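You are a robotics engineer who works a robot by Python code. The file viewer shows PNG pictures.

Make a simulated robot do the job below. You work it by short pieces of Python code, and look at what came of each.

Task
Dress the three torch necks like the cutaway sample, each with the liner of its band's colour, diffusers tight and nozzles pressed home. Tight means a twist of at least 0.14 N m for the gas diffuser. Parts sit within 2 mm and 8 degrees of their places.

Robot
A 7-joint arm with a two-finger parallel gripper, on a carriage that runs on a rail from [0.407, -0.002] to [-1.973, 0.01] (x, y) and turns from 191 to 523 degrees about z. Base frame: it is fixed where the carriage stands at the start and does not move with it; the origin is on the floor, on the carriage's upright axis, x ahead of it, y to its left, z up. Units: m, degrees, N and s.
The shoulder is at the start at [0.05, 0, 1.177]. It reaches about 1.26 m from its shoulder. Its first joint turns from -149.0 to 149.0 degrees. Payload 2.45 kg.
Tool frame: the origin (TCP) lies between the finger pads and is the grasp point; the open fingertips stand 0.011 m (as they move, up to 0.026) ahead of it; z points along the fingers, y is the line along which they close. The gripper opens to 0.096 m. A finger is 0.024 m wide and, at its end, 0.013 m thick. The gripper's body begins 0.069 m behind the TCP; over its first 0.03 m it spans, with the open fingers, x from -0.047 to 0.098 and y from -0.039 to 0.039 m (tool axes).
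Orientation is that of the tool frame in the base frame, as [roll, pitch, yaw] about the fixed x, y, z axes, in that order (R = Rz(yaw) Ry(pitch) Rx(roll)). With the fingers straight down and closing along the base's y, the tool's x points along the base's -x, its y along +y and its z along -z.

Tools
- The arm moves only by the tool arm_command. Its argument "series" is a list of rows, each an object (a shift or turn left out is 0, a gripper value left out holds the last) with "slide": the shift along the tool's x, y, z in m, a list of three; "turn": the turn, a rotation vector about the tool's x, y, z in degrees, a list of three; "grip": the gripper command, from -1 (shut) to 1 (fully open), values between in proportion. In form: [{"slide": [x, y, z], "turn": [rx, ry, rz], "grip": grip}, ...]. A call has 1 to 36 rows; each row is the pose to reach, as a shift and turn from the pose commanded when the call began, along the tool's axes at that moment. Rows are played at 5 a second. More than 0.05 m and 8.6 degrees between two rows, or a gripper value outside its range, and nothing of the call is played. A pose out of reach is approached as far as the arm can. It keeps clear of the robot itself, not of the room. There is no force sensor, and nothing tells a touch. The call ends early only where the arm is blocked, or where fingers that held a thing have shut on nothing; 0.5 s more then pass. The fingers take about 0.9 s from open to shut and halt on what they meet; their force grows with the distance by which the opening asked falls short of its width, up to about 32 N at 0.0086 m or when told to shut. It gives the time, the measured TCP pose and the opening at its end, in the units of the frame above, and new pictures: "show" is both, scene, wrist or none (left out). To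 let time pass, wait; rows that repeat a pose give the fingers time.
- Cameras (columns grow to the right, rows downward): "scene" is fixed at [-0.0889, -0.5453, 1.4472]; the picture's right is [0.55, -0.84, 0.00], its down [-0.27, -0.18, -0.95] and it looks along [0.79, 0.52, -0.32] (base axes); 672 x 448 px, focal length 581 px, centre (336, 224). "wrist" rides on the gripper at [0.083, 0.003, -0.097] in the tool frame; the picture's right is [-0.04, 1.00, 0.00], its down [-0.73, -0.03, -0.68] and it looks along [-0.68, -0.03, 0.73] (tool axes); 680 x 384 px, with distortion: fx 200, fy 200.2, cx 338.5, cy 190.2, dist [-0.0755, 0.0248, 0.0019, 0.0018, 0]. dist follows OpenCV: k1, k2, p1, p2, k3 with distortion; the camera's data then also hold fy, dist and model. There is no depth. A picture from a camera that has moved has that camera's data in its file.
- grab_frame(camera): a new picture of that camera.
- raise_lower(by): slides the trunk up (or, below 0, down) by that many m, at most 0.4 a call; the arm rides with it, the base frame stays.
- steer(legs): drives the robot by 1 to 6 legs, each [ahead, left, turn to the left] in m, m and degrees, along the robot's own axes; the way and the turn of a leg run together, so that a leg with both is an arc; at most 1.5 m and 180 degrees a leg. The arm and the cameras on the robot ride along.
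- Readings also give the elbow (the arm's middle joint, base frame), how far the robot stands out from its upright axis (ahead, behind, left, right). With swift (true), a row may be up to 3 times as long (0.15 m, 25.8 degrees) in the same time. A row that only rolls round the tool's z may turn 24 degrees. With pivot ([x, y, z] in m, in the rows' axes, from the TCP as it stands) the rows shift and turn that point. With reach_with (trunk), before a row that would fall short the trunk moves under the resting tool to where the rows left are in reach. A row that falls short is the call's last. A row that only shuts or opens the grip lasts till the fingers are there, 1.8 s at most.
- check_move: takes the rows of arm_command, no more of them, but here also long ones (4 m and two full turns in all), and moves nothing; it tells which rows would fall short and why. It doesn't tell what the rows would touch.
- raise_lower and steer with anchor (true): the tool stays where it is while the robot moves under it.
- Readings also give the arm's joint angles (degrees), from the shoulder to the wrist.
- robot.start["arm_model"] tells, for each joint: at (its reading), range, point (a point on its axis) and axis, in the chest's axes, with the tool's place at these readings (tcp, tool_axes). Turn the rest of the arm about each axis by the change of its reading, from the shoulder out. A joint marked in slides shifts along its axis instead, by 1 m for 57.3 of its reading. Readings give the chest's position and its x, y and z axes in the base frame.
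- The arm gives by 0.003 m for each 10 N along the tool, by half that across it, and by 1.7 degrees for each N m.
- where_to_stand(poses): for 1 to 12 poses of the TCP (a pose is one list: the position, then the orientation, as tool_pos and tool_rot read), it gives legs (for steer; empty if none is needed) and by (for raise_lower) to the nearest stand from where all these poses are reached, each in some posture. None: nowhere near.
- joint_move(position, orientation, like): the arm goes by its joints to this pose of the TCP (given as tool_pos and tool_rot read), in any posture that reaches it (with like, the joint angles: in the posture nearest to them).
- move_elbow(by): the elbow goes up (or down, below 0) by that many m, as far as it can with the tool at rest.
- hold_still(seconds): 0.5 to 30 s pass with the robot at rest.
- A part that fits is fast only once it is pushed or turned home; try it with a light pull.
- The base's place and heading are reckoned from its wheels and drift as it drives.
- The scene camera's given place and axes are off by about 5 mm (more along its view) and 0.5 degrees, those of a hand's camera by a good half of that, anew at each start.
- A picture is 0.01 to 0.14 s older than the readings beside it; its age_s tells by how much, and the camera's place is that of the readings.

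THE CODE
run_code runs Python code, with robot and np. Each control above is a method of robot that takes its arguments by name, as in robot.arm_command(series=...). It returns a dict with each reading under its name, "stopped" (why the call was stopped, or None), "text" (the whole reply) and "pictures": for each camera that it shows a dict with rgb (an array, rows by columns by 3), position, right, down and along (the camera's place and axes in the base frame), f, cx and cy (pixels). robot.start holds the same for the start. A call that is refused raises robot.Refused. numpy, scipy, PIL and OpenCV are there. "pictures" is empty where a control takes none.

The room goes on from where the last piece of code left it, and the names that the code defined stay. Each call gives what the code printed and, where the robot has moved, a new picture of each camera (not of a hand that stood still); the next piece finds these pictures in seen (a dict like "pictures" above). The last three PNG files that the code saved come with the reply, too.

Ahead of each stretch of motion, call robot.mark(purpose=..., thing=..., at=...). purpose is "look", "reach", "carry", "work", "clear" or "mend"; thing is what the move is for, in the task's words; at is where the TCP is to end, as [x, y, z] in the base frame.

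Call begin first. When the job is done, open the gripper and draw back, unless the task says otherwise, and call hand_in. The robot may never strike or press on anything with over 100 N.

Request:
begin()

```text
The code runs in /workdir/runs/start0.
time: 0.0
tool_pos: [0.5075, 0.4227, 1.215]
tool_rot: [180.0, 0.1, 180.0]
gripper_width: 0.0959
joint angles: [-42.8, 112.2, 6.1, 6.1, 0.0, -112.2, 42.8]
elbow: [0.44, 0.3612, 1.3923]
trunk travel left (down, up): [-0.682, 0.028]
robot x, y, heading: [-0.0012, 0.002, 0.2]
stands out: [0.618, 2.183, 0.492, 0.218]
chest position: [-0.0011, 0.0008, 1.177]
chest axes: [[1.0, 0.0, 0.0], [0.0, 1.0, 0.0], [0.0, 0.0, 1.0]]
at 0 s; pictures: scene, wrist
```

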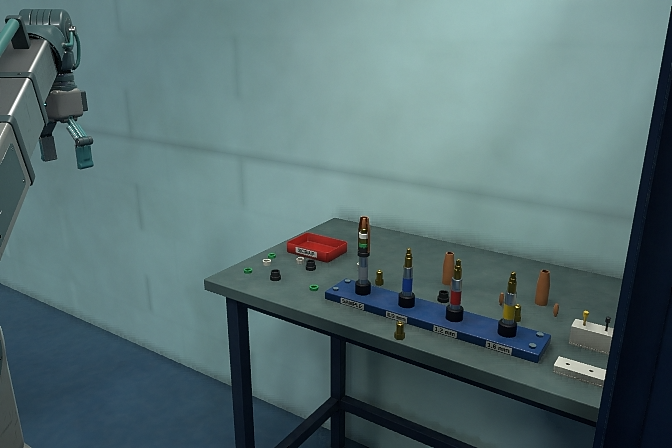

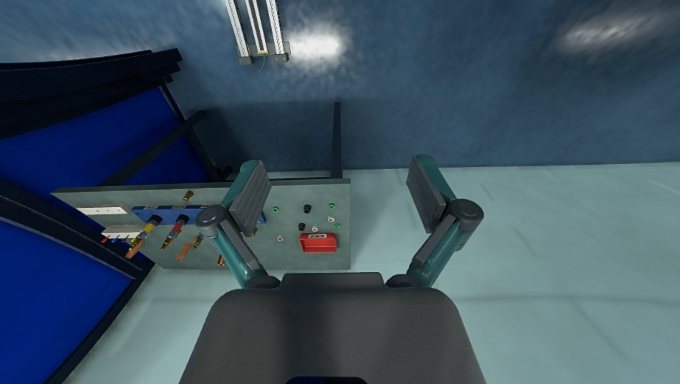

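```python
import cv2, json
from PIL import Image
s=robot.start
for k,v in s.items():
    if k!='pictures': print(k, v)
for c,p in s['pictures'].items():
    print(c,{k:v for k,v in p.items() if k!='rgb'})
im=s['pictures']['scene']['rgb']
def crop(im,x0,y0,x1,y1,k,name):
    c=cv2.resize(im[y0:y1,x0:x1],None,fx=k,fy=k,interpolation=cv2.INTER_CUBIC)
    Image.fromarray(c).save(name)
crop(im,220,200,440,350,6,'a.png')
crop(im,420,230,630,400,6,'b.png')
crop(s['pictures']['wrist']['rgb'],50,165,360,285,5,'c.png')
```

```text
stopped None
text time: 0.0
tool_pos: [0.5075, 0.4227, 1.215]
tool_rot: [180.0, 0.1, 180.0]
gripper_width: 0.0959
joint angles: [-42.8, 112.2, 6.1, 6.1, 0.0, -112.2, 42.8]
elbow: [0.44, 0.3612, 1.3923]
trunk travel left (down, up): [-0.682, 0.028]
robot x, y, heading: [-0.0012, 0.002, 0.2]
stands out: [0.618, 2.183, 0.492, 0.218]
chest position: [-0.0011, 0.0008, 1.177]
chest axes: [[1.0, 0.0, 0.0], [0.0, 1.0, 0.0], [0.0, 0.0, 1.0]]
time 0.0
tool_pos [0.5075, 0.4227, 1.215]
tool_rot [180.0, 0.1, 180.0]
gripper_width 0.0959
joint angles [-42.8, 112.2, 6.1, 6.1, 0.0, -112.2, 42.8]
elbow [0.44, 0.3612, 1.3923]
trunk travel left (down, up) [-0.682, 0.028]
robot x, y, heading [-0.0012, 0.002, 0.2]
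stands out [0.618, 2.183, 0.492, 0.218]
chest position [-0.0011, 0.0008, 1.177]
chest axes [[1.0, 0.0, 0.0], [0.0, 1.0, 0.0], [0.0, 0.0, 1.0]]
arm_model {'at': [-42.77, 112.22, 6.07, 6.07, -0.03, -112.16, 42.76], 'range': [[-147.0, 147.0], [38.0, 138.0], [0.0, 17.0], [0.0, 17.0], [-164.0, 164.0], [-115.0, 115.0], [-172.0, 172.0]], 'point': [[0.05, 0.0, -0.13], [0.05, 0.0, 0.0], [0.3531, 0.2804, 0.1687], [0.4386, 0.3596, 0.2163], [0.4386, 0.3596, 0.2163], [0.5066, 0.4224, 0.2541], [0.5067, 0.4224, 0.1891]], 'axis': [[0.0, 0.0, -1.0], [0.6791, -0.734, 0.0], [0.6795, 0.6287, 0.3782], [0.6795, 0.6287, 0.3782], [0.6795, 0.6287, 0.3782], [0.679, -0.7342, 0.0005], [0.0011, 0.0004, -1.0]], 'slides': [False, False, True, True, False, False, False], 'tcp': [0.5068, 0.4225, 0.0375], 'tool_axes': [[-1.0, -0.0001, -0.0011], [-0.0001, 1.0, 0.0004], [0.0011, 0.0004, -1.0]]}
scene {'position': array([-0.0889, -0.5453,  1.4472]), 'right': array([ 0.5489, -0.8359,  0.    ]), 'down': array([-0.2705, -0.1776, -0.9462]), 'along': array([ 0.7909,  0.5194, -0.3236]), 'f': 580.7, 'cx': 336.0, 'cy': 224.0, 'age_s': 0.014}
wrist {'position': array([0.4245, 0.4255, 1.3109]), 'right': array([ 3.930e-02,  9.992e-01, -9.000e-04]), 'down': array([ 0.7315, -0.0282,  0.6813]), 'along': array([ 0.6807, -0.0275, -0.732 ]), 'f': 200.0, 'cx': 338.5, 'cy': 190.2, 'fy': 200.2, 'dist': array([-0.0755,  0.0248,  0.0019,  0.0018,  0.    ]), 'model': 'radial', 'age_s': 0.024}
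at 0 s; pictures: a.png, b.png, c.png
```

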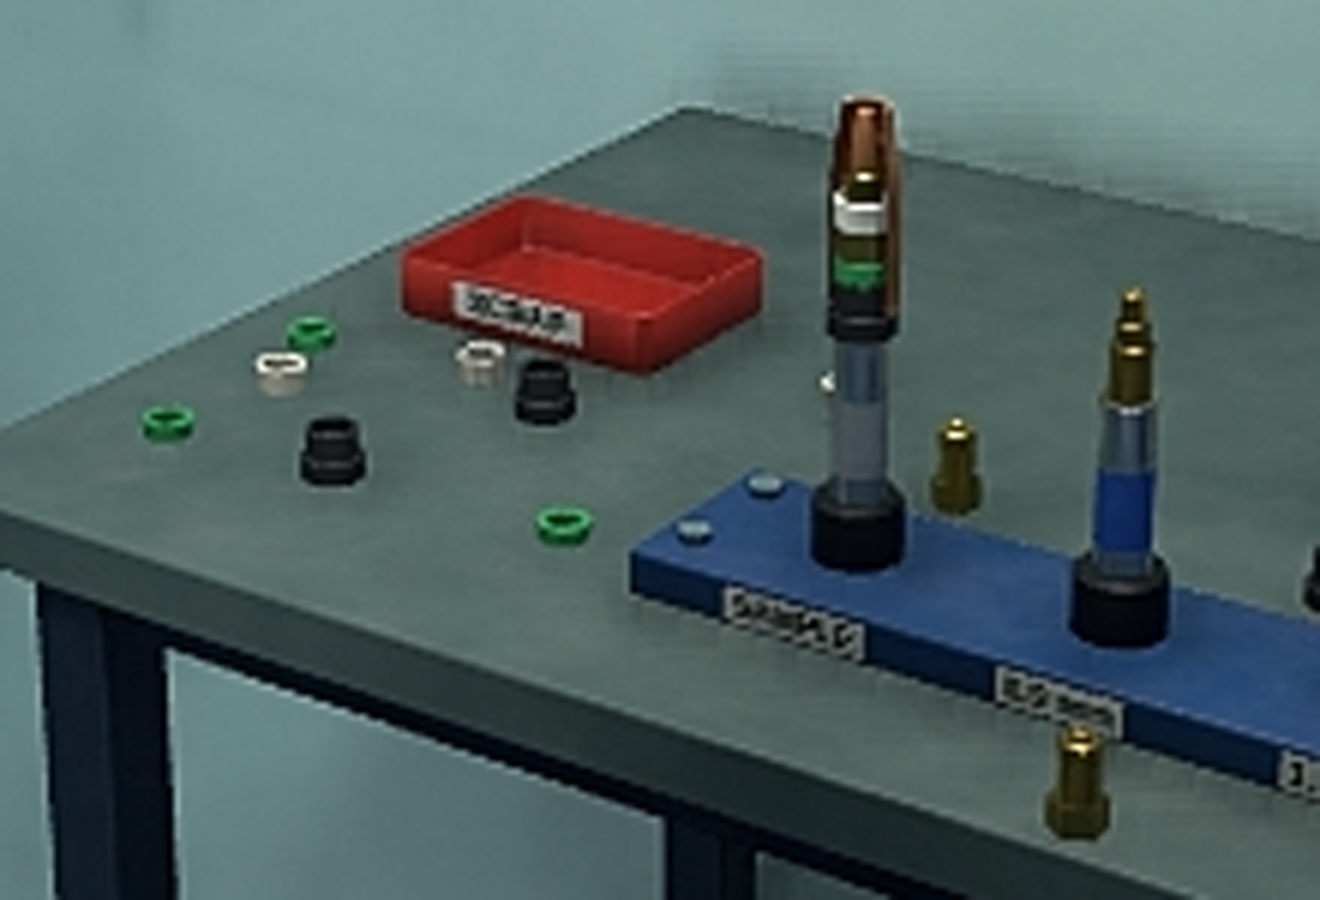

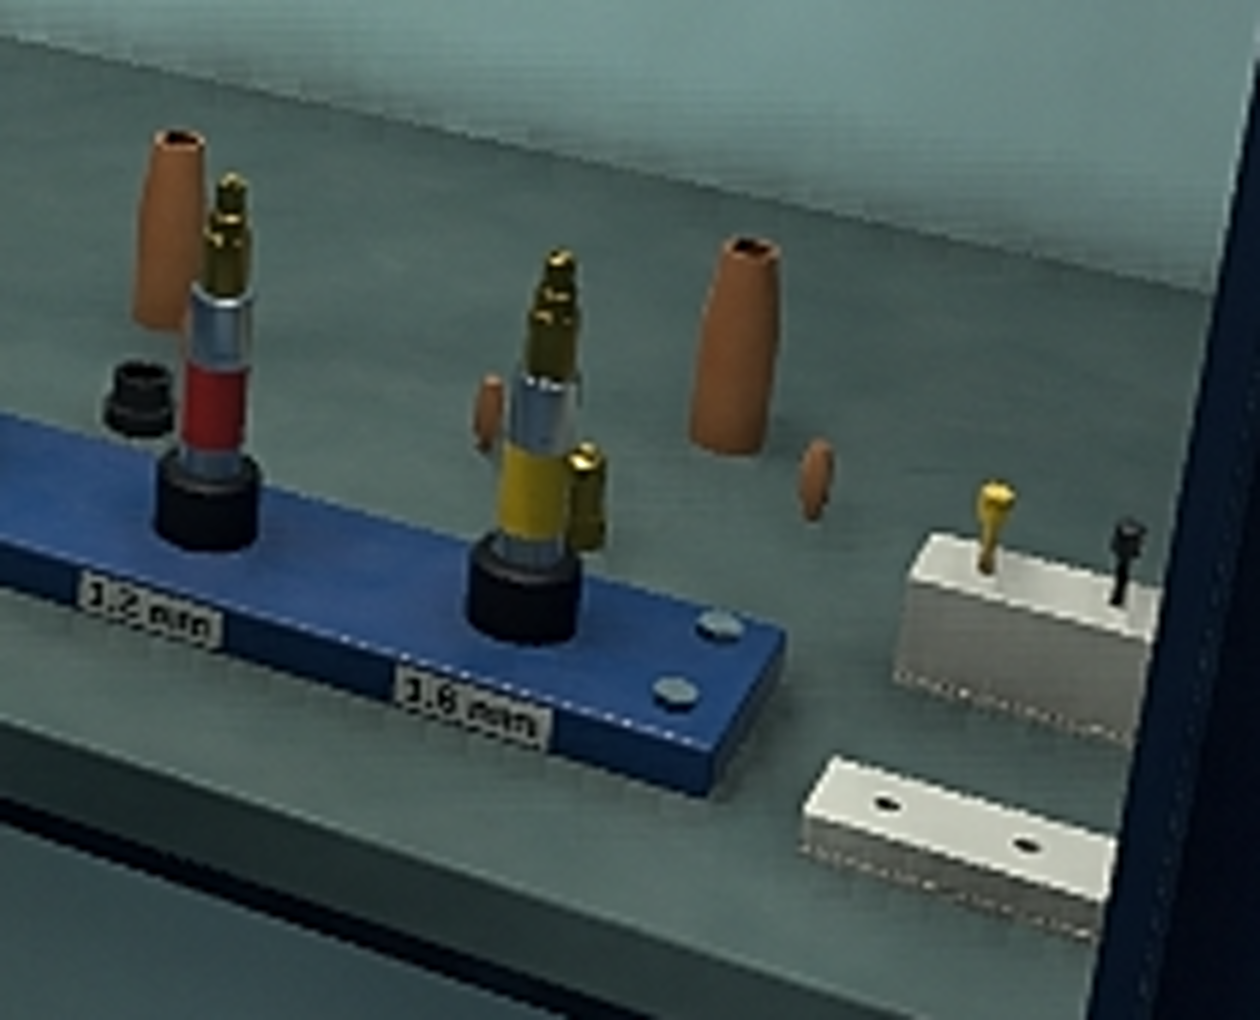

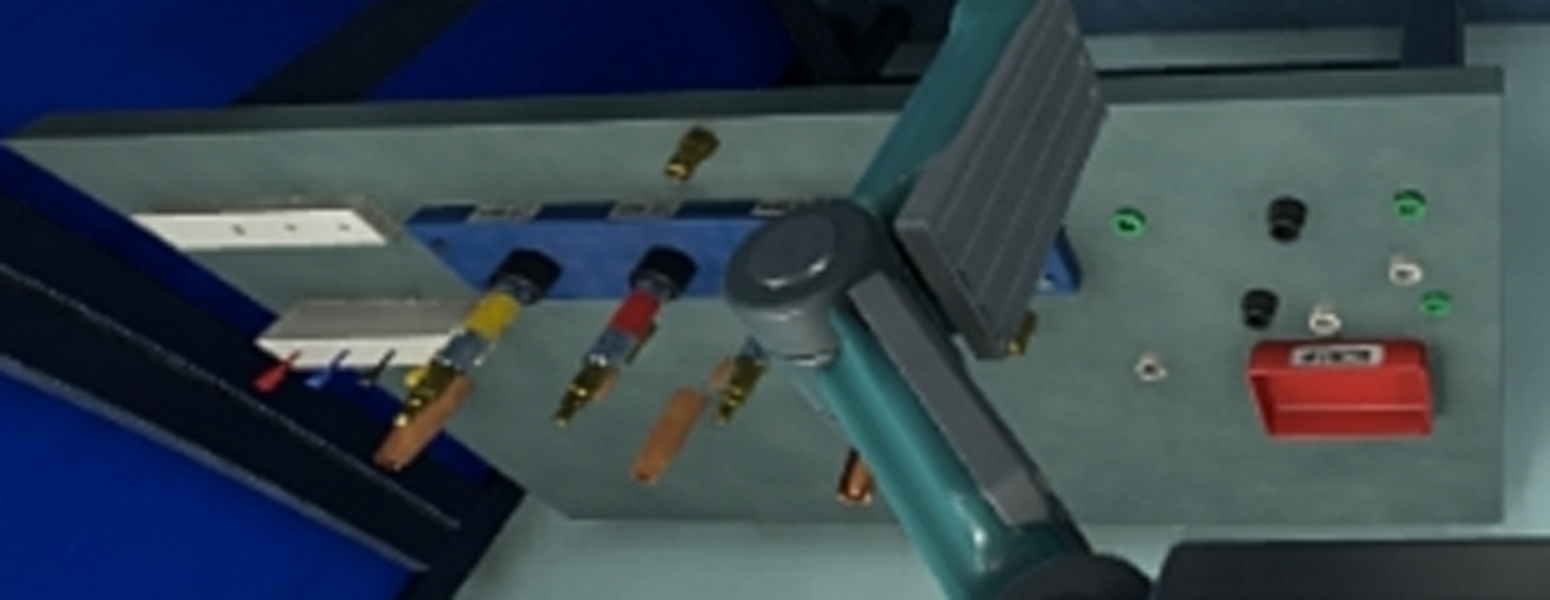

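```python
from scipy.spatial.transform import Rotation as Rot
import time
def grab(cam,n=1):
    acc=None
    for i in range(n):
        r=robot.grab_frame(camera=cam)
        p=r['pictures'][cam]
        acc=p['rgb'].astype(np.float32) if acc is None else acc+p['rgb']
    q=dict(p); q['avg']=acc/n; q['rgb']=np.clip(acc/n+.5,0,255).astype(np.uint8); q['r']={k:v for k,v in r.items() if k!='pictures'}
    return q
t=time.time()
S0=grab('scene',8); W0=grab('wrist',8)
print(time.time()-t, S0['r'])
a=robot.grab_frame(camera='scene')['pictures']['scene']['rgb'].astype(float)
print(np.std(a-S0['avg']))
a=robot.grab_frame(camera='wrist')['pictures']['wrist']['rgb'].astype(float)
print(np.std(a-W0['avg']))
def ray(p,u,v):
    if 'dist' in p:
        K=np.array([[p['f'],0,p['cx']],[0,p['fy'],p['cy']],[0,0,1]])
        x,y=cv2.undistortPointsIter(np.array([[[u,v]]],float),K,np.array(p['dist']),None,None,(3,50,1e-9))[0,0]
    else: x,y=(u-p['cx'])/p['f'],(v-p['cy'])/p['f']
    d=p['right']*x+p['down']*y+p['along']
    return np.array(p['position']),d/np.linalg.norm(d)
def proj(p,X):
    X=np.atleast_2d(np.array(X,float))-p['position']
    x=X@p['right']/(X@p['along']); y=X@p['down']/(X@p['along'])
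    if 'dist' in p:
        k1,k2,p1,p2,k3=p['dist']; r2=x*x+y*y; k=1+k1*r2+k2*r2*r2
        x,y=x*k+2*p1*x*y+p2*(r2+2*x*x), y*k+p1*(r2+2*y*y)+2*p2*x*y
    return np.stack([p['cx']+p['f']*x,p['cy']+p.get('fy',p['f'])*y],-1)
def onz(p,u,v,z):
    o,d=ray(p,u,v); return o+d*(z-o[2])/d[2]
def tri(*obs):
    A=np.zeros((3,3)); b=np.zeros(3); R=[ray(*o) for o in obs]
    for o,d in R:
        M=np.eye(3)-np.outer(d,d); A+=M; b+=M@o
    X=np.linalg.solve(A,b)
    return X,[round(float(np.linalg.norm(np.cross(X-o,d))),4) for o,d in R]
np.set_printoptions(precision=4,suppress=True,linewidth=160)
A=lambda x,y:(220+(x+.5)/6-.5,200+(y+.5)/6-.5)
B=lambda x,y:(420+(x+.5)/6-.5,230+(y+.5)/6-.5)
C=lambda x,y:(50+(x+.5)/5-.5,165+(y+.5)/5-.5)
for n,a,c in [('g1',A(565,523),C(1128,221)),('g2',A(168,420),C(1409,205)),('g3',A(311,330),C(1435,303)),('corner',(204.5,279.5),C(1502,93)),('backcorner',A(688,106),C(1502,521)),('ytop',B(560,255),C(400,423)),('rtop',B(232,178),C(560,421)),('btop',A(1133,290),C(723,418)),('noz2',B(752,246),C(392,464)),('noz1',B(178,138),C(645,476)),('samp',A(865,102),C(853,495))]:
    print(n,tri((S0,*a),(W0,*c)))
crop(S0['rgb'],345,208,425,310,12,'a.png')
crop(S0['rgb'],430,240,570,345,10,'b.png')
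```

```text
5.954416275024414 {'stopped': None, 'text': 'taken', 'taken': ''}
0.811320500541176
1.18910753193869
g1 (array([0.9274, 0.1872, 0.8592]), [0.0033, 0.0033])
g2 (array([0.9136, 0.3816, 0.8627]), [0.0028, 0.0028])
g3 (array([1.0221, 0.3937, 0.863 ]), [0.0041, 0.0041])
corner (array([0.8247, 0.4435, 0.8543]), [0.0024, 0.0024])
backcorner (array([1.4036, 0.444 , 0.8522]), [0.0058, 0.0058])
ytop (array([ 0.9472, -0.268 ,  0.9996]), [0.0024, 0.0024])
rtop (array([ 0.9471, -0.1573,  1.0003]), [0.0031, 0.0031])
btop (array([ 0.9466, -0.046 ,  1.0001]), [0.0041, 0.0041])
noz2 (array([ 0.9975, -0.3155,  0.9979]), [0.0003, 0.0003])
noz1 (array([ 0.9919, -0.1222,  1.0025]), [0.007, 0.007])
samp (array([0.9454, 0.0631, 1.0506]), [0.0037, 0.0037])
at 0 s; pictures: a.png, b.png
```

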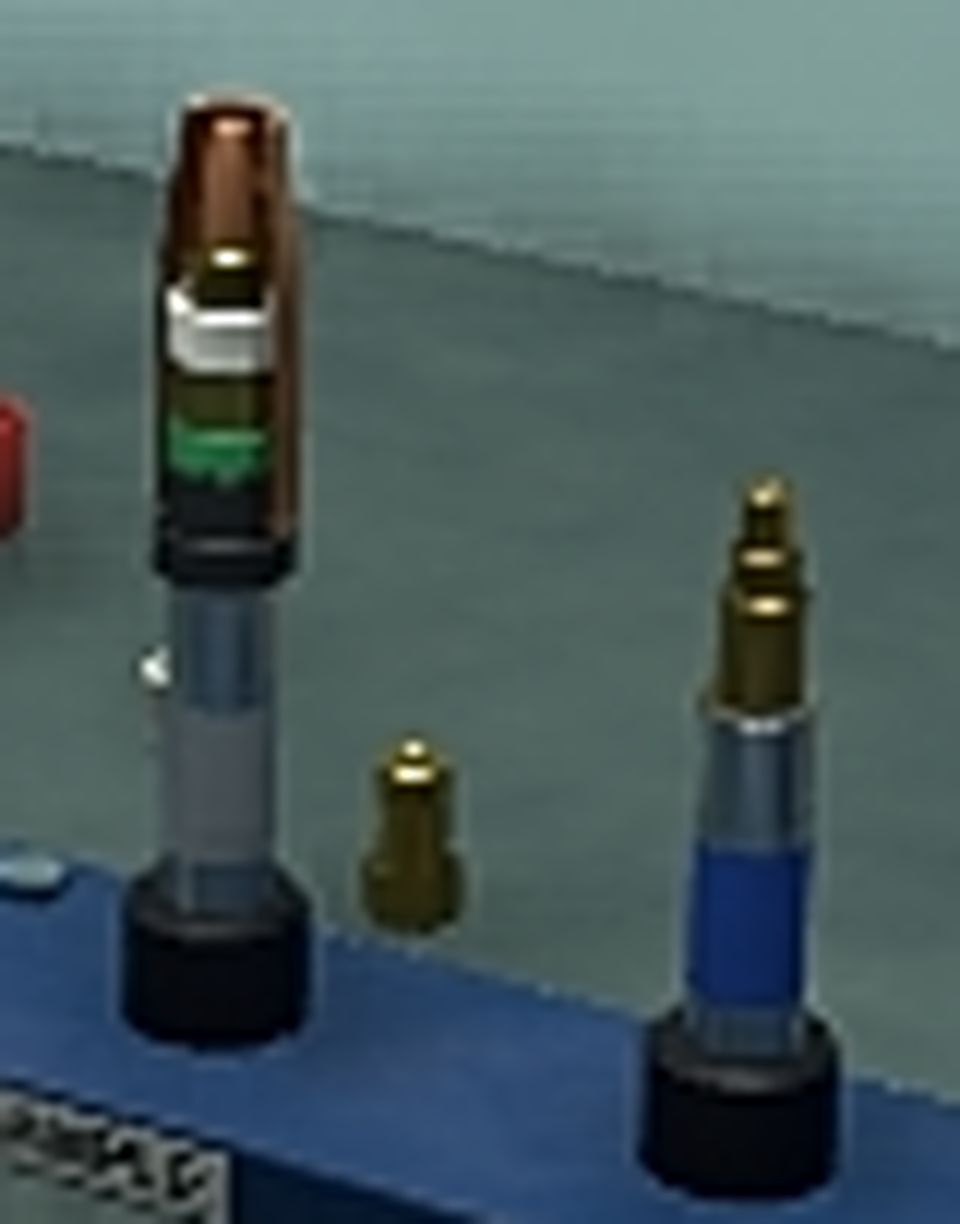

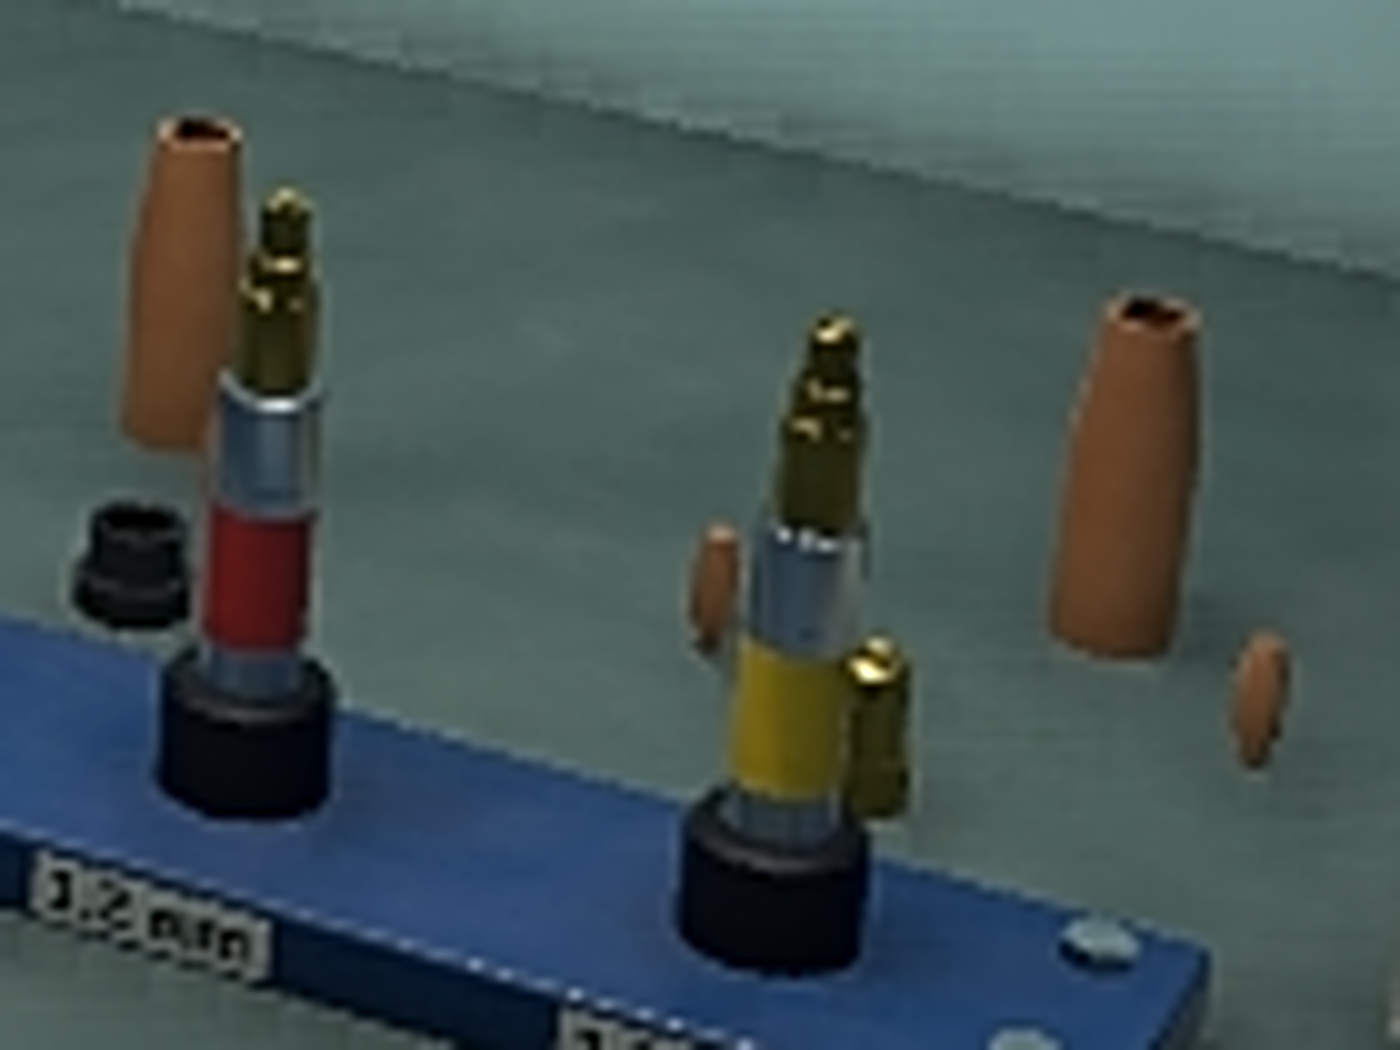

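```python
zt=0.855
for n,a in [('g1',A(565,532)),('g2',A(168,430)),('g3',A(311,340)),('w1',A(282,384)),('w2',A(482,374)),('w3',A(842,402)),('i1',A(333,472)),('i2',A(546,410)),('i3',B(139,420)),('d1',A(955,502)),('d2',A(1077,822)),('d3',B(582,538)),('n1',B(168,315)),('n2',B(728,440)),('t1',B(486,450)),('t2',B(812,517)),('blk',B(895,678)),('blk2',B(800,850)),('plateL',A(632,592)),('plateR',B(708,795))]:
    X=onz(S0,*a,zt); print(n,X, proj(W0,X))
print('yl',tri((S0,*B(996,490)),(W0,*C(412,382))))
print('kl',tri((S0,*B(1130,527)),(W0,*C(365,382))))
print('blk top corner',tri((S0,*B(833,758)),(W0,*C(388,243))))
for n,c in [('yl',C(412,382)),('kl',C(365,382)),('bl',C(313,384)),('rl',C(263,386))]: print(n,onz(W0,*c,0.94))
print('table far corner',onz(W0,*C(0,140),zt),onz(W0,*C(570,518),zt))
for uv in [(205,113),(215,175),(160,85),(175,52),(180,68)]: print(uv,onz(W0,*uv,0))
crop(W0['rgb'],0,0,340,384,3,'a.png')
g=(255*(W0['avg']/255)**0.55).astype(np.uint8)
crop(g,0,0,340,384,3,'a.png')
crop(g,90,200,230,285,10,'c.png')
g=(255*(S0['avg']/255)**0.6).astype(np.uint8)
crop(g,0,0,672,448,2,'b.png')
```

```text
g1 [0.9342 0.19   0.855 ] [[276.5367 210.1413]]
g2 [0.9242 0.3893 0.855 ] [[333.7345 206.7971]]
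g3 [1.0365 0.4033 0.855 ] [[339.1094 226.8606]]
w1 [0.9897 0.3813 0.855 ] [[332.5157 219.1255]]
w2 [1.0469 0.3148 0.855 ] [[316.0536 228.9969]]
w3 [1.1071 0.1659 0.855 ] [[281.5038 238.4733]]
i1 [0.9288 0.3035 0.855 ] [[308.6913 208.3406]]
i2 [1.0297 0.2678 0.855 ] [[303.1237 226.502 ]]
i3 [ 1.0466 -0.0911  0.855 ] [[215.1288 230.3853]]
d1 [1.0439 0.0745 0.855 ] [[254.7556 229.5214]]
d2 [ 0.8432 -0.0849  0.855 ] [[188.9969 193.4954]]
d3 [ 1.0456 -0.2604  0.855 ] [[176.1716 230.6684]]
n1 [ 1.142  -0.0624  0.855 ] [[231.6154 243.5622]]
n2 [ 1.1524 -0.283   0.855 ] [[185.7059 245.0507]]
t1 [ 1.0944 -0.2096  0.855 ] [[194.0305 237.4508]]
t2 [ 1.1066 -0.3247  0.855 ] [[170.8407 239.2869]]
blk [ 1.0062 -0.3756  0.855 ] [[143.7133 225.1764]]
blk2 [ 0.8856 -0.3749  0.855 ] [[119.8306 204.5578]]
plateL [0.9046 0.1376 0.855 ] [[259.2912 204.6568]]
plateR [ 0.9011 -0.3434  0.855 ] [[131.3561 207.2315]]
yl (array([ 1.0273, -0.3938,  0.9169]), [0.0029, 0.0029])
kl (array([ 1.0281, -0.4343,  0.9152]), [0.0026, 0.0026])
blk top corner (array([ 0.9255, -0.3733,  0.8637]), [0.0018, 0.0018])
yl [ 0.9871 -0.3404  0.94  ]
kl [ 0.9859 -0.3755  0.94  ]
bl [ 0.9869 -0.4157  0.94  ]
rl [ 0.9876 -0.4537  0.94  ]
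table far corner [ 0.8185 -0.5472  0.855 ] [ 1.3759 -0.5461  0.855 ]
(205, 113) [ 0.8902 -0.5043  0.    ]
(215, 175) [ 1.4225 -0.6793  0.    ]
(160, 85) [ 0.6977 -0.7083  0.    ]
(175, 52) [ 0.5369 -0.5092  0.    ]
(180, 68) [ 0.6155 -0.5264  0.    ]
at 0 s; pictures: a.png, c.png, b.png
```

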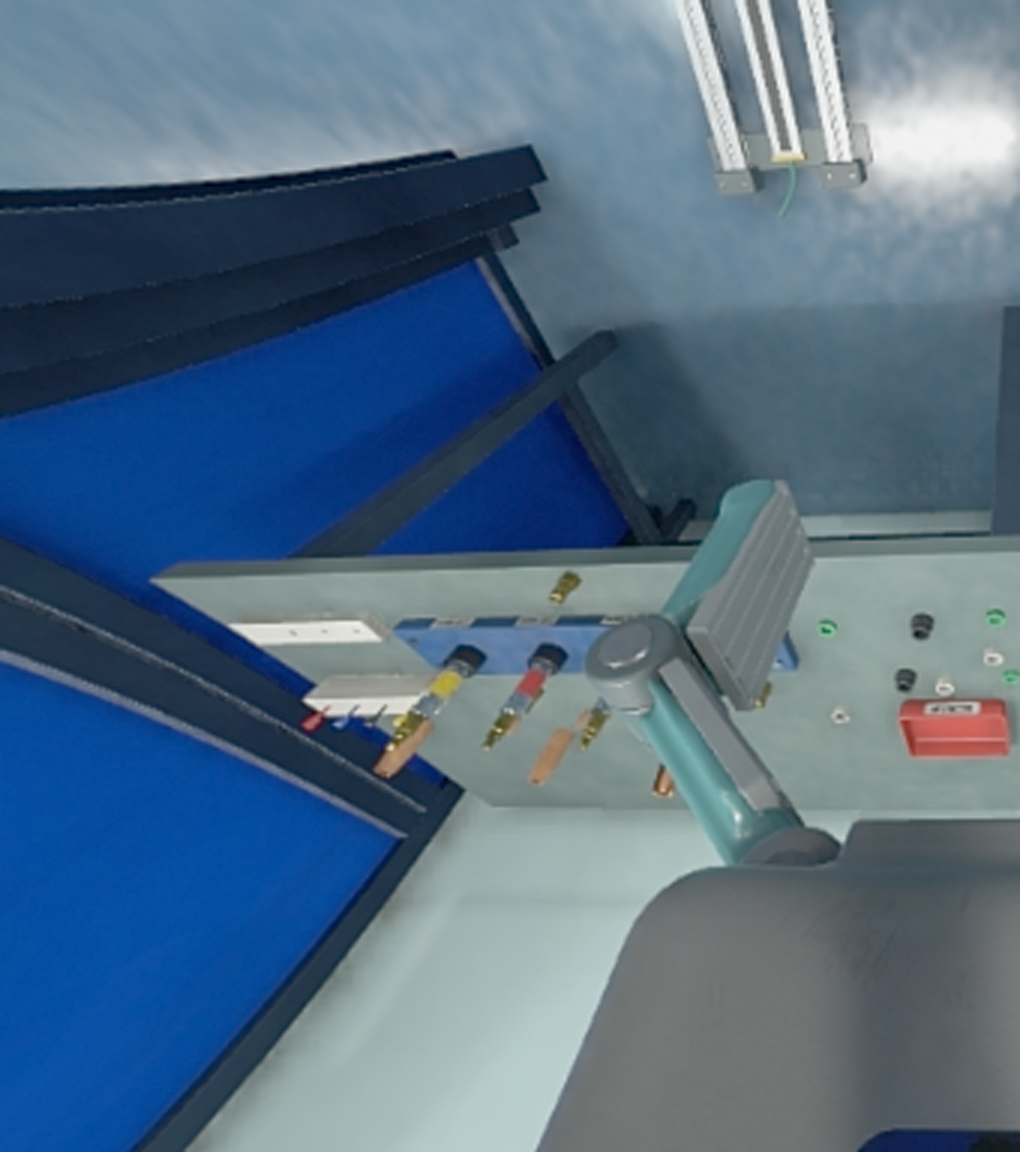

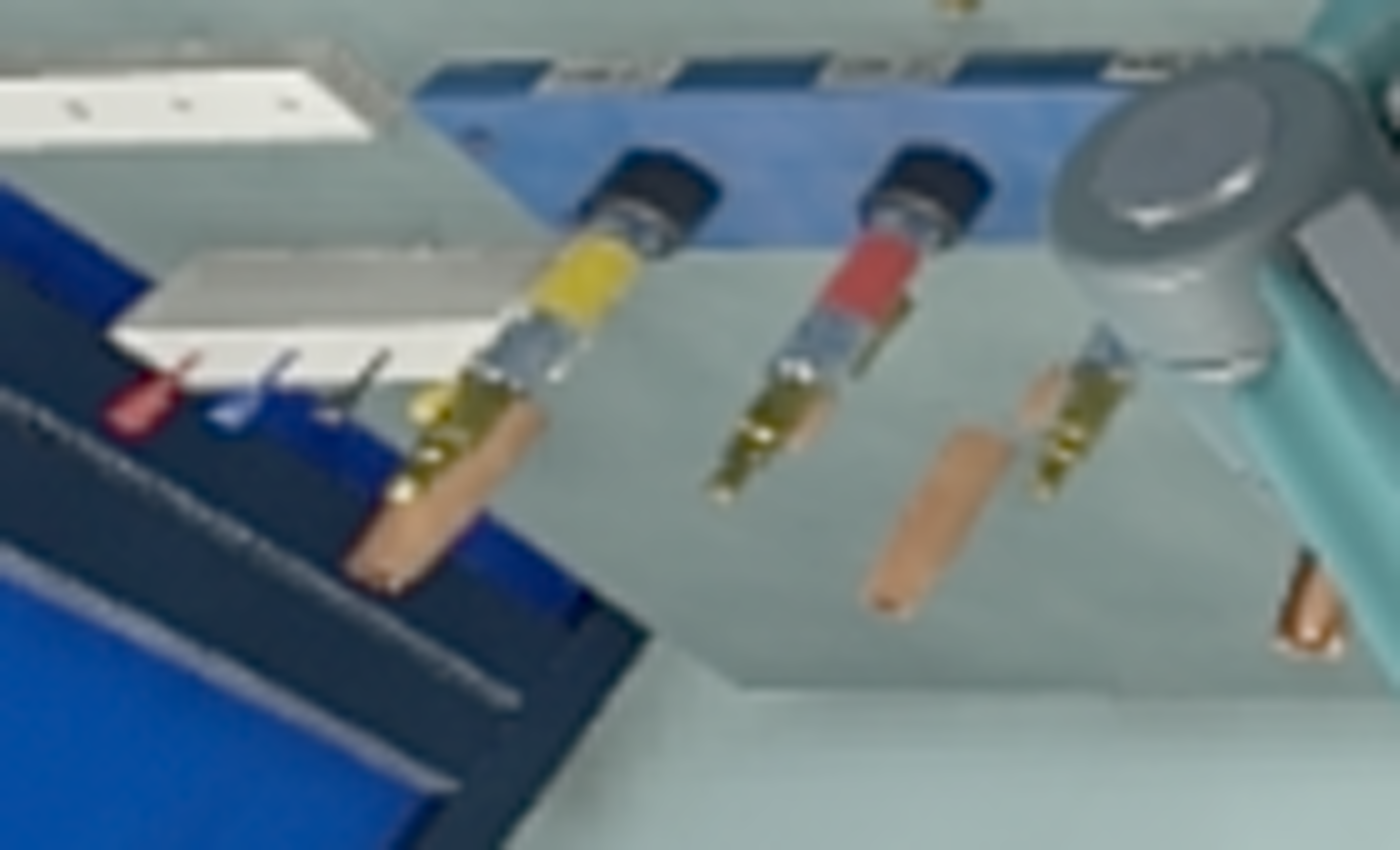

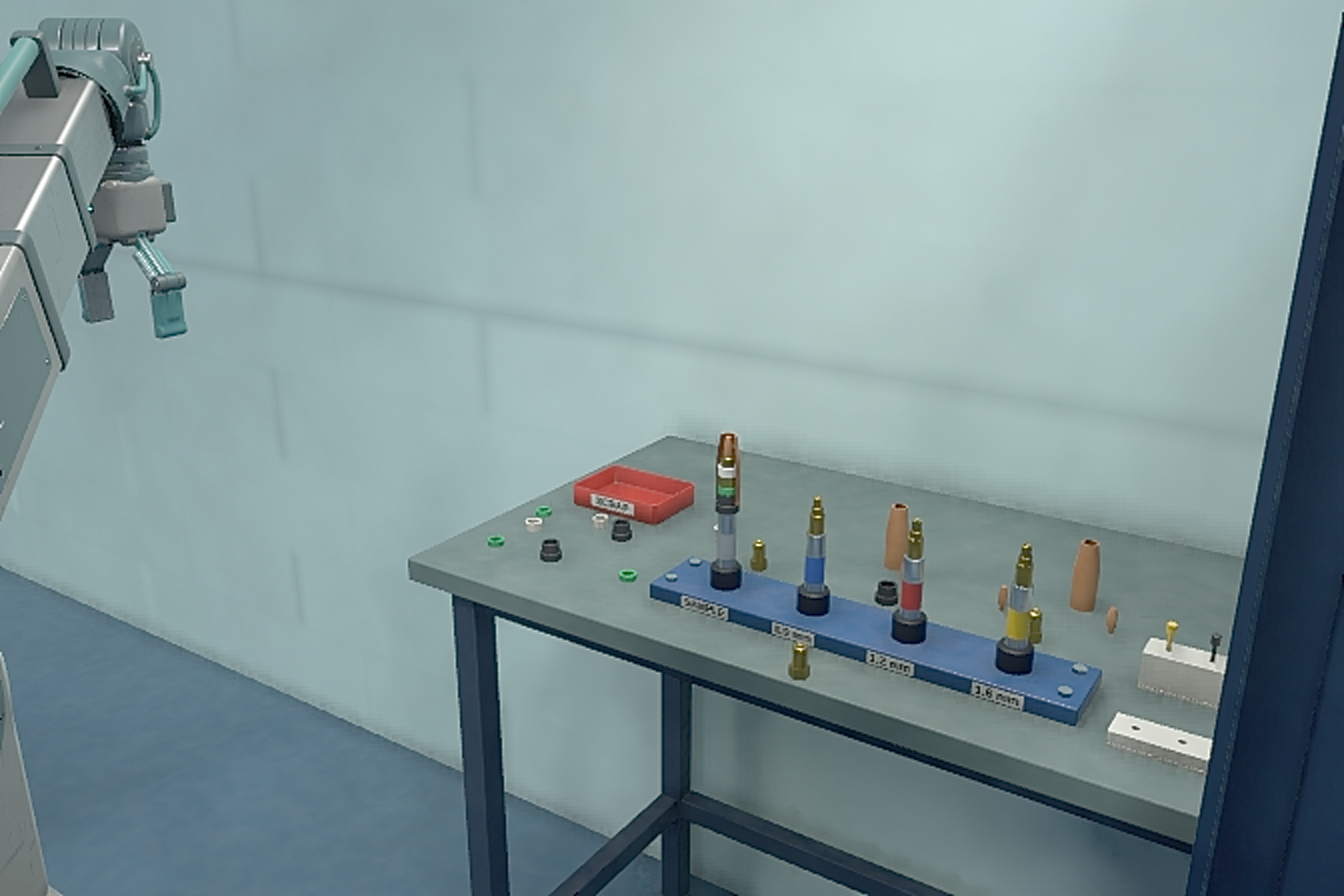

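```python
LOG=[]
W0['r']={k:v for k,v in robot.start.items() if k!='pictures'}
robot.mark(purpose='reach',thing='insulator',at=[0.7275,0.4227,1.215])
r=robot.steer(legs=[[0.22,0,0]])
print(r['text'])
last=r
W1=grab('wrist',3); W1['r']={k:v for k,v in r.items() if k!='pictures'}
print({k:v for k,v in W1.items() if k not in('rgb','avg','r')})
crop(W1['rgb'],20,100,380,280,4,'a.png')
crop(W1['rgb'],185,140,495,300,5,'b.png')
```

```text
time: 2.1
tool_pos: [0.7232, 0.4223, 1.2149]
tool_rot: [180.0, 0.1, -179.9]
gripper_width: 0.0959
joint angles: [-42.8, 112.2, 6.1, 6.1, 0.0, -112.2, 42.8]
elbow: [0.6556, 0.3599, 1.3952]
trunk travel left (down, up): [-0.682, 0.028]
robot x, y, heading: [0.2167, -0.0001, 0.1]
stands out: [0.559, 2.401, 0.492, 0.219]
chest position: [0.2169, -0.0006, 1.1768]
chest axes: [[1.0, 0.0016, 0.0002], [-0.0016, 1.0, 0.0], [-0.0002, 0.0, 1.0]]
{'position': array([0.6417, 0.4254, 1.3116]), 'right': array([ 0.0403,  0.9992, -0.    ]), 'down': array([ 0.7332, -0.0295,  0.6795]), 'along': array([ 0.6789, -0.0274, -0.7337]), 'f': 200.0, 'cx': 338.5, 'cy': 190.2, 'fy': 200.2, 'dist': array([-0.0755,  0.0248,  0.0019,  0.0018,  0.    ]), 'model': 'radial', 'age_s': 0.05}
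at 2 s; pictures: scene, wrist, a.png, b.png
```

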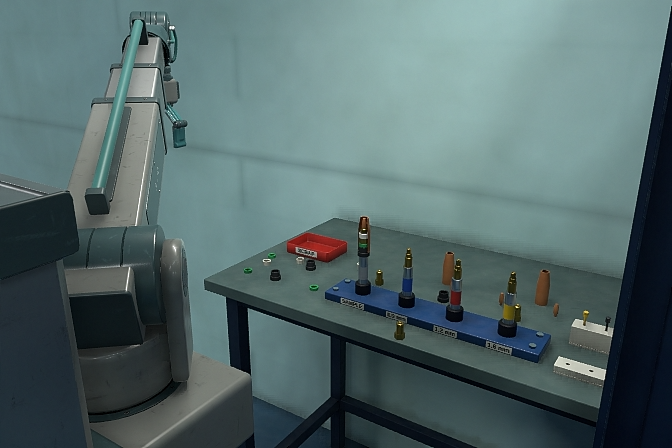

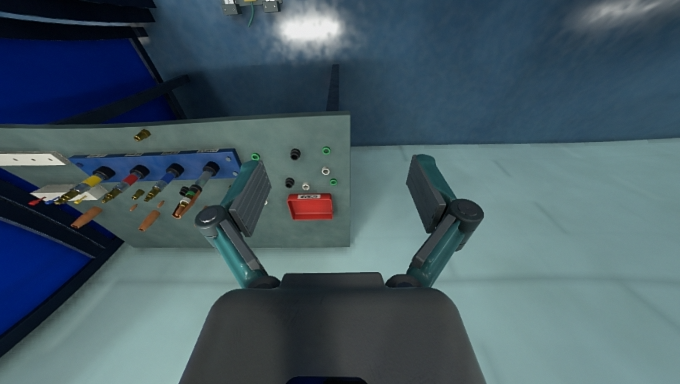

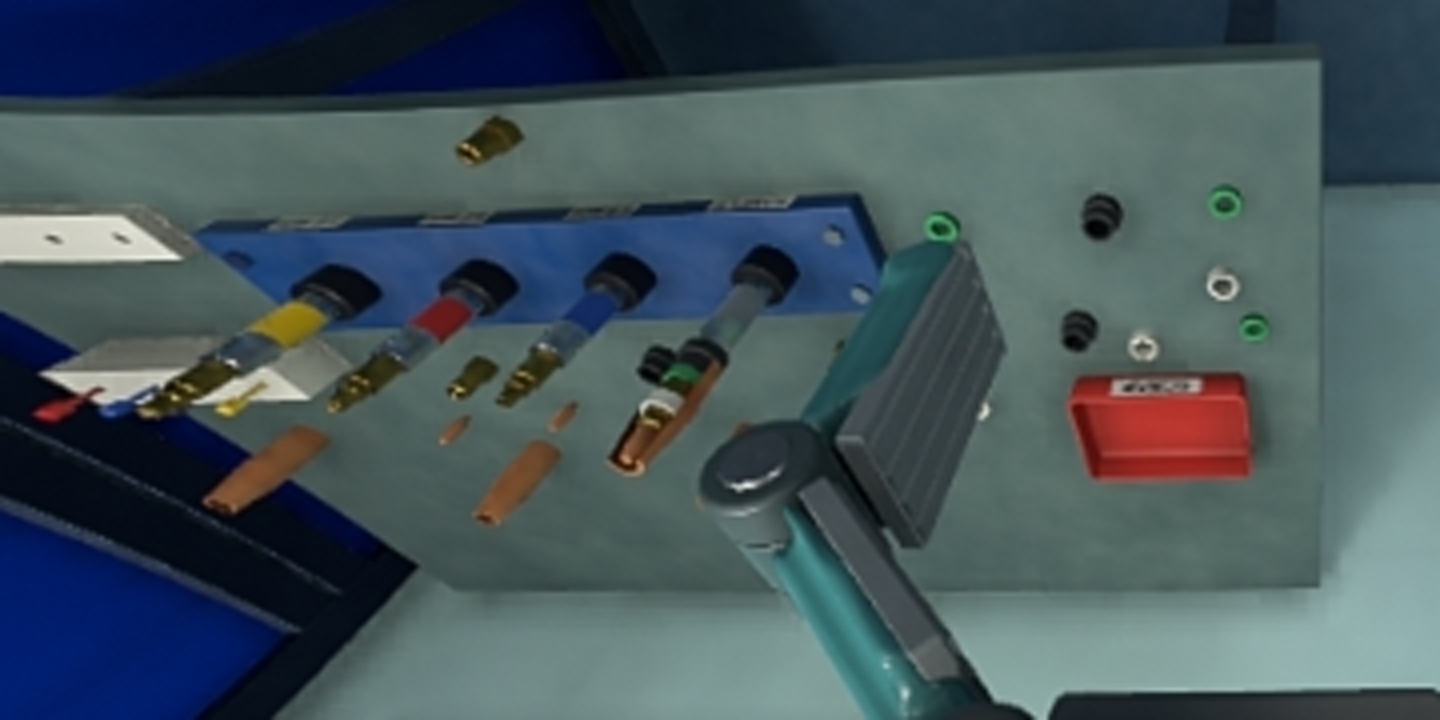

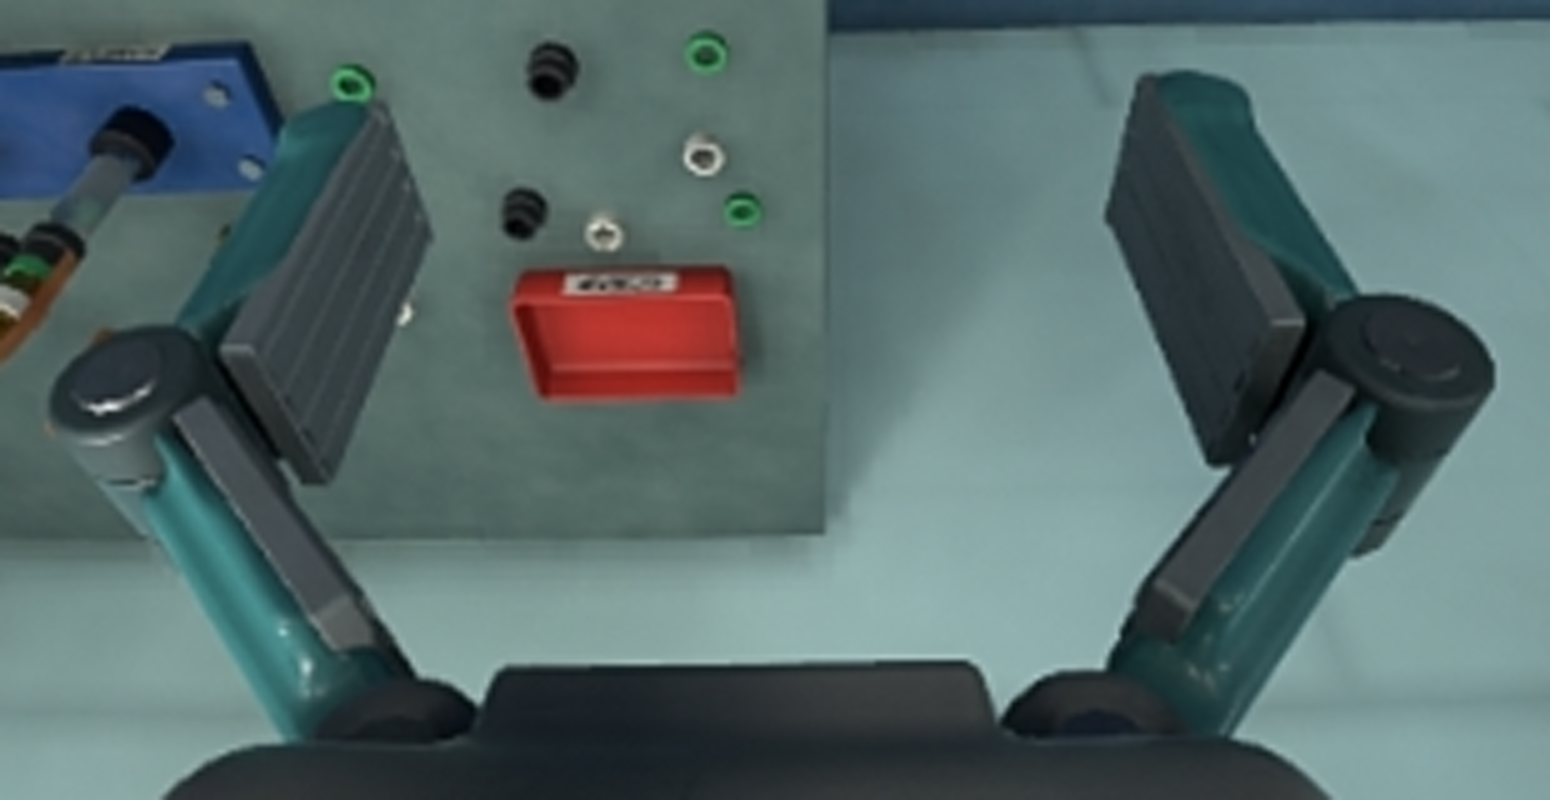

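```python
from scipy.optimize import least_squares
from scipy import ndimage as ndi
R0=np.diag([-1.,1,-1])
def Ry_(yaw,pitch=0): return Rot.from_euler('z',yaw,degrees=True).as_matrix()@Rot.from_euler('y',pitch,degrees=True).as_matrix()@R0
cmd={'p':np.array([0.7245,0.4221,1.2148]),'R':R0.copy(),'w':0.096}
V=[]
def g_of(w): return float(np.clip(2*w/0.096-1,-1,1))
def rows_of(poses):
    out=[]
    for p,R,w in poses:
        out.append({'slide':[float(x) for x in cmd['R'].T@(p-cmd['p'])],'turn':[float(x) for x in Rot.from_matrix(cmd['R'].T@R).as_rotvec(degrees=True)],'grip':g_of(w)})
    return out
def meas(r): return np.array(r['tool_pos']),Rot.from_euler('xyz',r['tool_rot'],degrees=True).as_matrix()
def play(poses,rows=None):
    global last
    r=robot.arm_command(series=rows or rows_of(poses))
    last=r
    cmd['p'],cmd['R'],cmd['w']=poses[-1][0].copy(),poses[-1][1].copy(),poses[-1][2]
    p,R=meas(r)
    e=Rot.from_matrix(R@cmd['R'].T).as_rotvec(degrees=True)
    LOG.append((dict(cmd),r))
    print('t',r['time'],'rows',len(poses),'cmd',cmd['p'],'err mm',np.round((p-cmd['p'])*1e3,1),'deg',np.round(e,2),'w',r['gripper_width'],'j',r['joint angles'],'chest z',r['chest position'][2],'STOP '+str(r['stopped']) if r['stopped'] else '')
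    if r['stopped']: print(r['text']); raise RuntimeError('stopped')
    return r
def plan(pts,R=None,w=None,v=0.2,acc=0.4,blend=0.03,rspan=(0,1),wspan=(0,1)):
    P=[cmd['p']]+[np.array(p,float) for p in pts]
    R=cmd['R'] if R is None else R; w=cmd['w'] if w is None else w
    D=[P[0]]
    for i in range(1,len(P)-1):
        a,b=P[i-1]-P[i],P[i+1]-P[i]; la,lb=np.linalg.norm(a),np.linalg.norm(b)
        s=P[i]+a/la*min(blend,la*.5); e=P[i]+b/lb*min(blend,lb*.5)
        for t in np.linspace(0,1,15): D.append((1-t)**2*s+2*t*(1-t)*P[i]+t*t*e)
    D.append(P[-1]); D=np.array(D)
    s=np.r_[0,np.cumsum(np.linalg.norm(np.diff(D,axis=0),axis=1))]; L=max(s[-1],1e-9)
    rv=Rot.from_matrix(cmd['R'].T@R).as_rotvec()
    vv=min(v,np.sqrt(L*acc)); T=L/vv+vv/acc; fa=vv/acc/T
    n=max(1,int(np.ceil(T*5)))
    while True:
        t=np.arange(1,n+1)/n; vm=1/(1-fa)
        u=np.where(t<fa,vm*t*t/(2*fa),np.where(t>1-fa,1-vm*(1-t)**2/(2*fa),vm*(t-fa/2)))
        ur=np.clip((u-rspan[0])/(rspan[1]-rspan[0]),0,1); uw=np.clip((u-wspan[0])/(wspan[1]-wspan[0]),0,1)
        if np.max(np.diff(np.r_[0,ur]))*np.degrees(np.linalg.norm(rv))<8.4 and np.max(np.diff(np.r_[0,u]))*L<0.049: break
        n+=1
    return [(np.array([np.interp(ui*L,s,D[:,k]) for k in range(3)]),cmd['R']@Rot.from_rotvec(rv*a).as_matrix(),cmd['w']+(w-cmd['w'])*b) for ui,a,b in zip(u,ur,uw)]
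def go(pts,**k):
    ps=plan(pts,**k)
    for i in range(0,len(ps),36): r=play(ps[i:i+36])
    return r
def grip(w,n=1): return play([(cmd['p'],cmd['R'],w)]*n)
def snap(name,n=3):
    q=grab('wrist',n); q['cmd']=dict(cmd); q['r']={k:v for k,v in last.items() if k!='pictures'}; q['name']=name; V.append(q); print('view',len(V)-1,name); return q
def mark(p,t,at): robot.mark(purpose=p,thing=t,at=[float(x) for x in at])
W1['cmd']=dict(cmd); W1['name']='start'; V.append(W1)
mark('reach','blue liner',[0.86,0.22,1.07])
go([[0.86,0.22,1.07]],w=0.07)
q=snap('way1')
crop(q['rgb'],0,40,400,300,4,'a.png')
```

```text
t 4.7 rows 10 cmd [0.86 0.22 1.07] err mm [ 1.   0.8 -0.8] deg [0.1 0.2 0.1] w 0.07 j [-20.3, 99.8, 5.2, 5.2, 0.2, -100.0, 20.3] chest z 1.1772 
view 1 way1
at 5 s; pictures: scene, wrist, a.png
```

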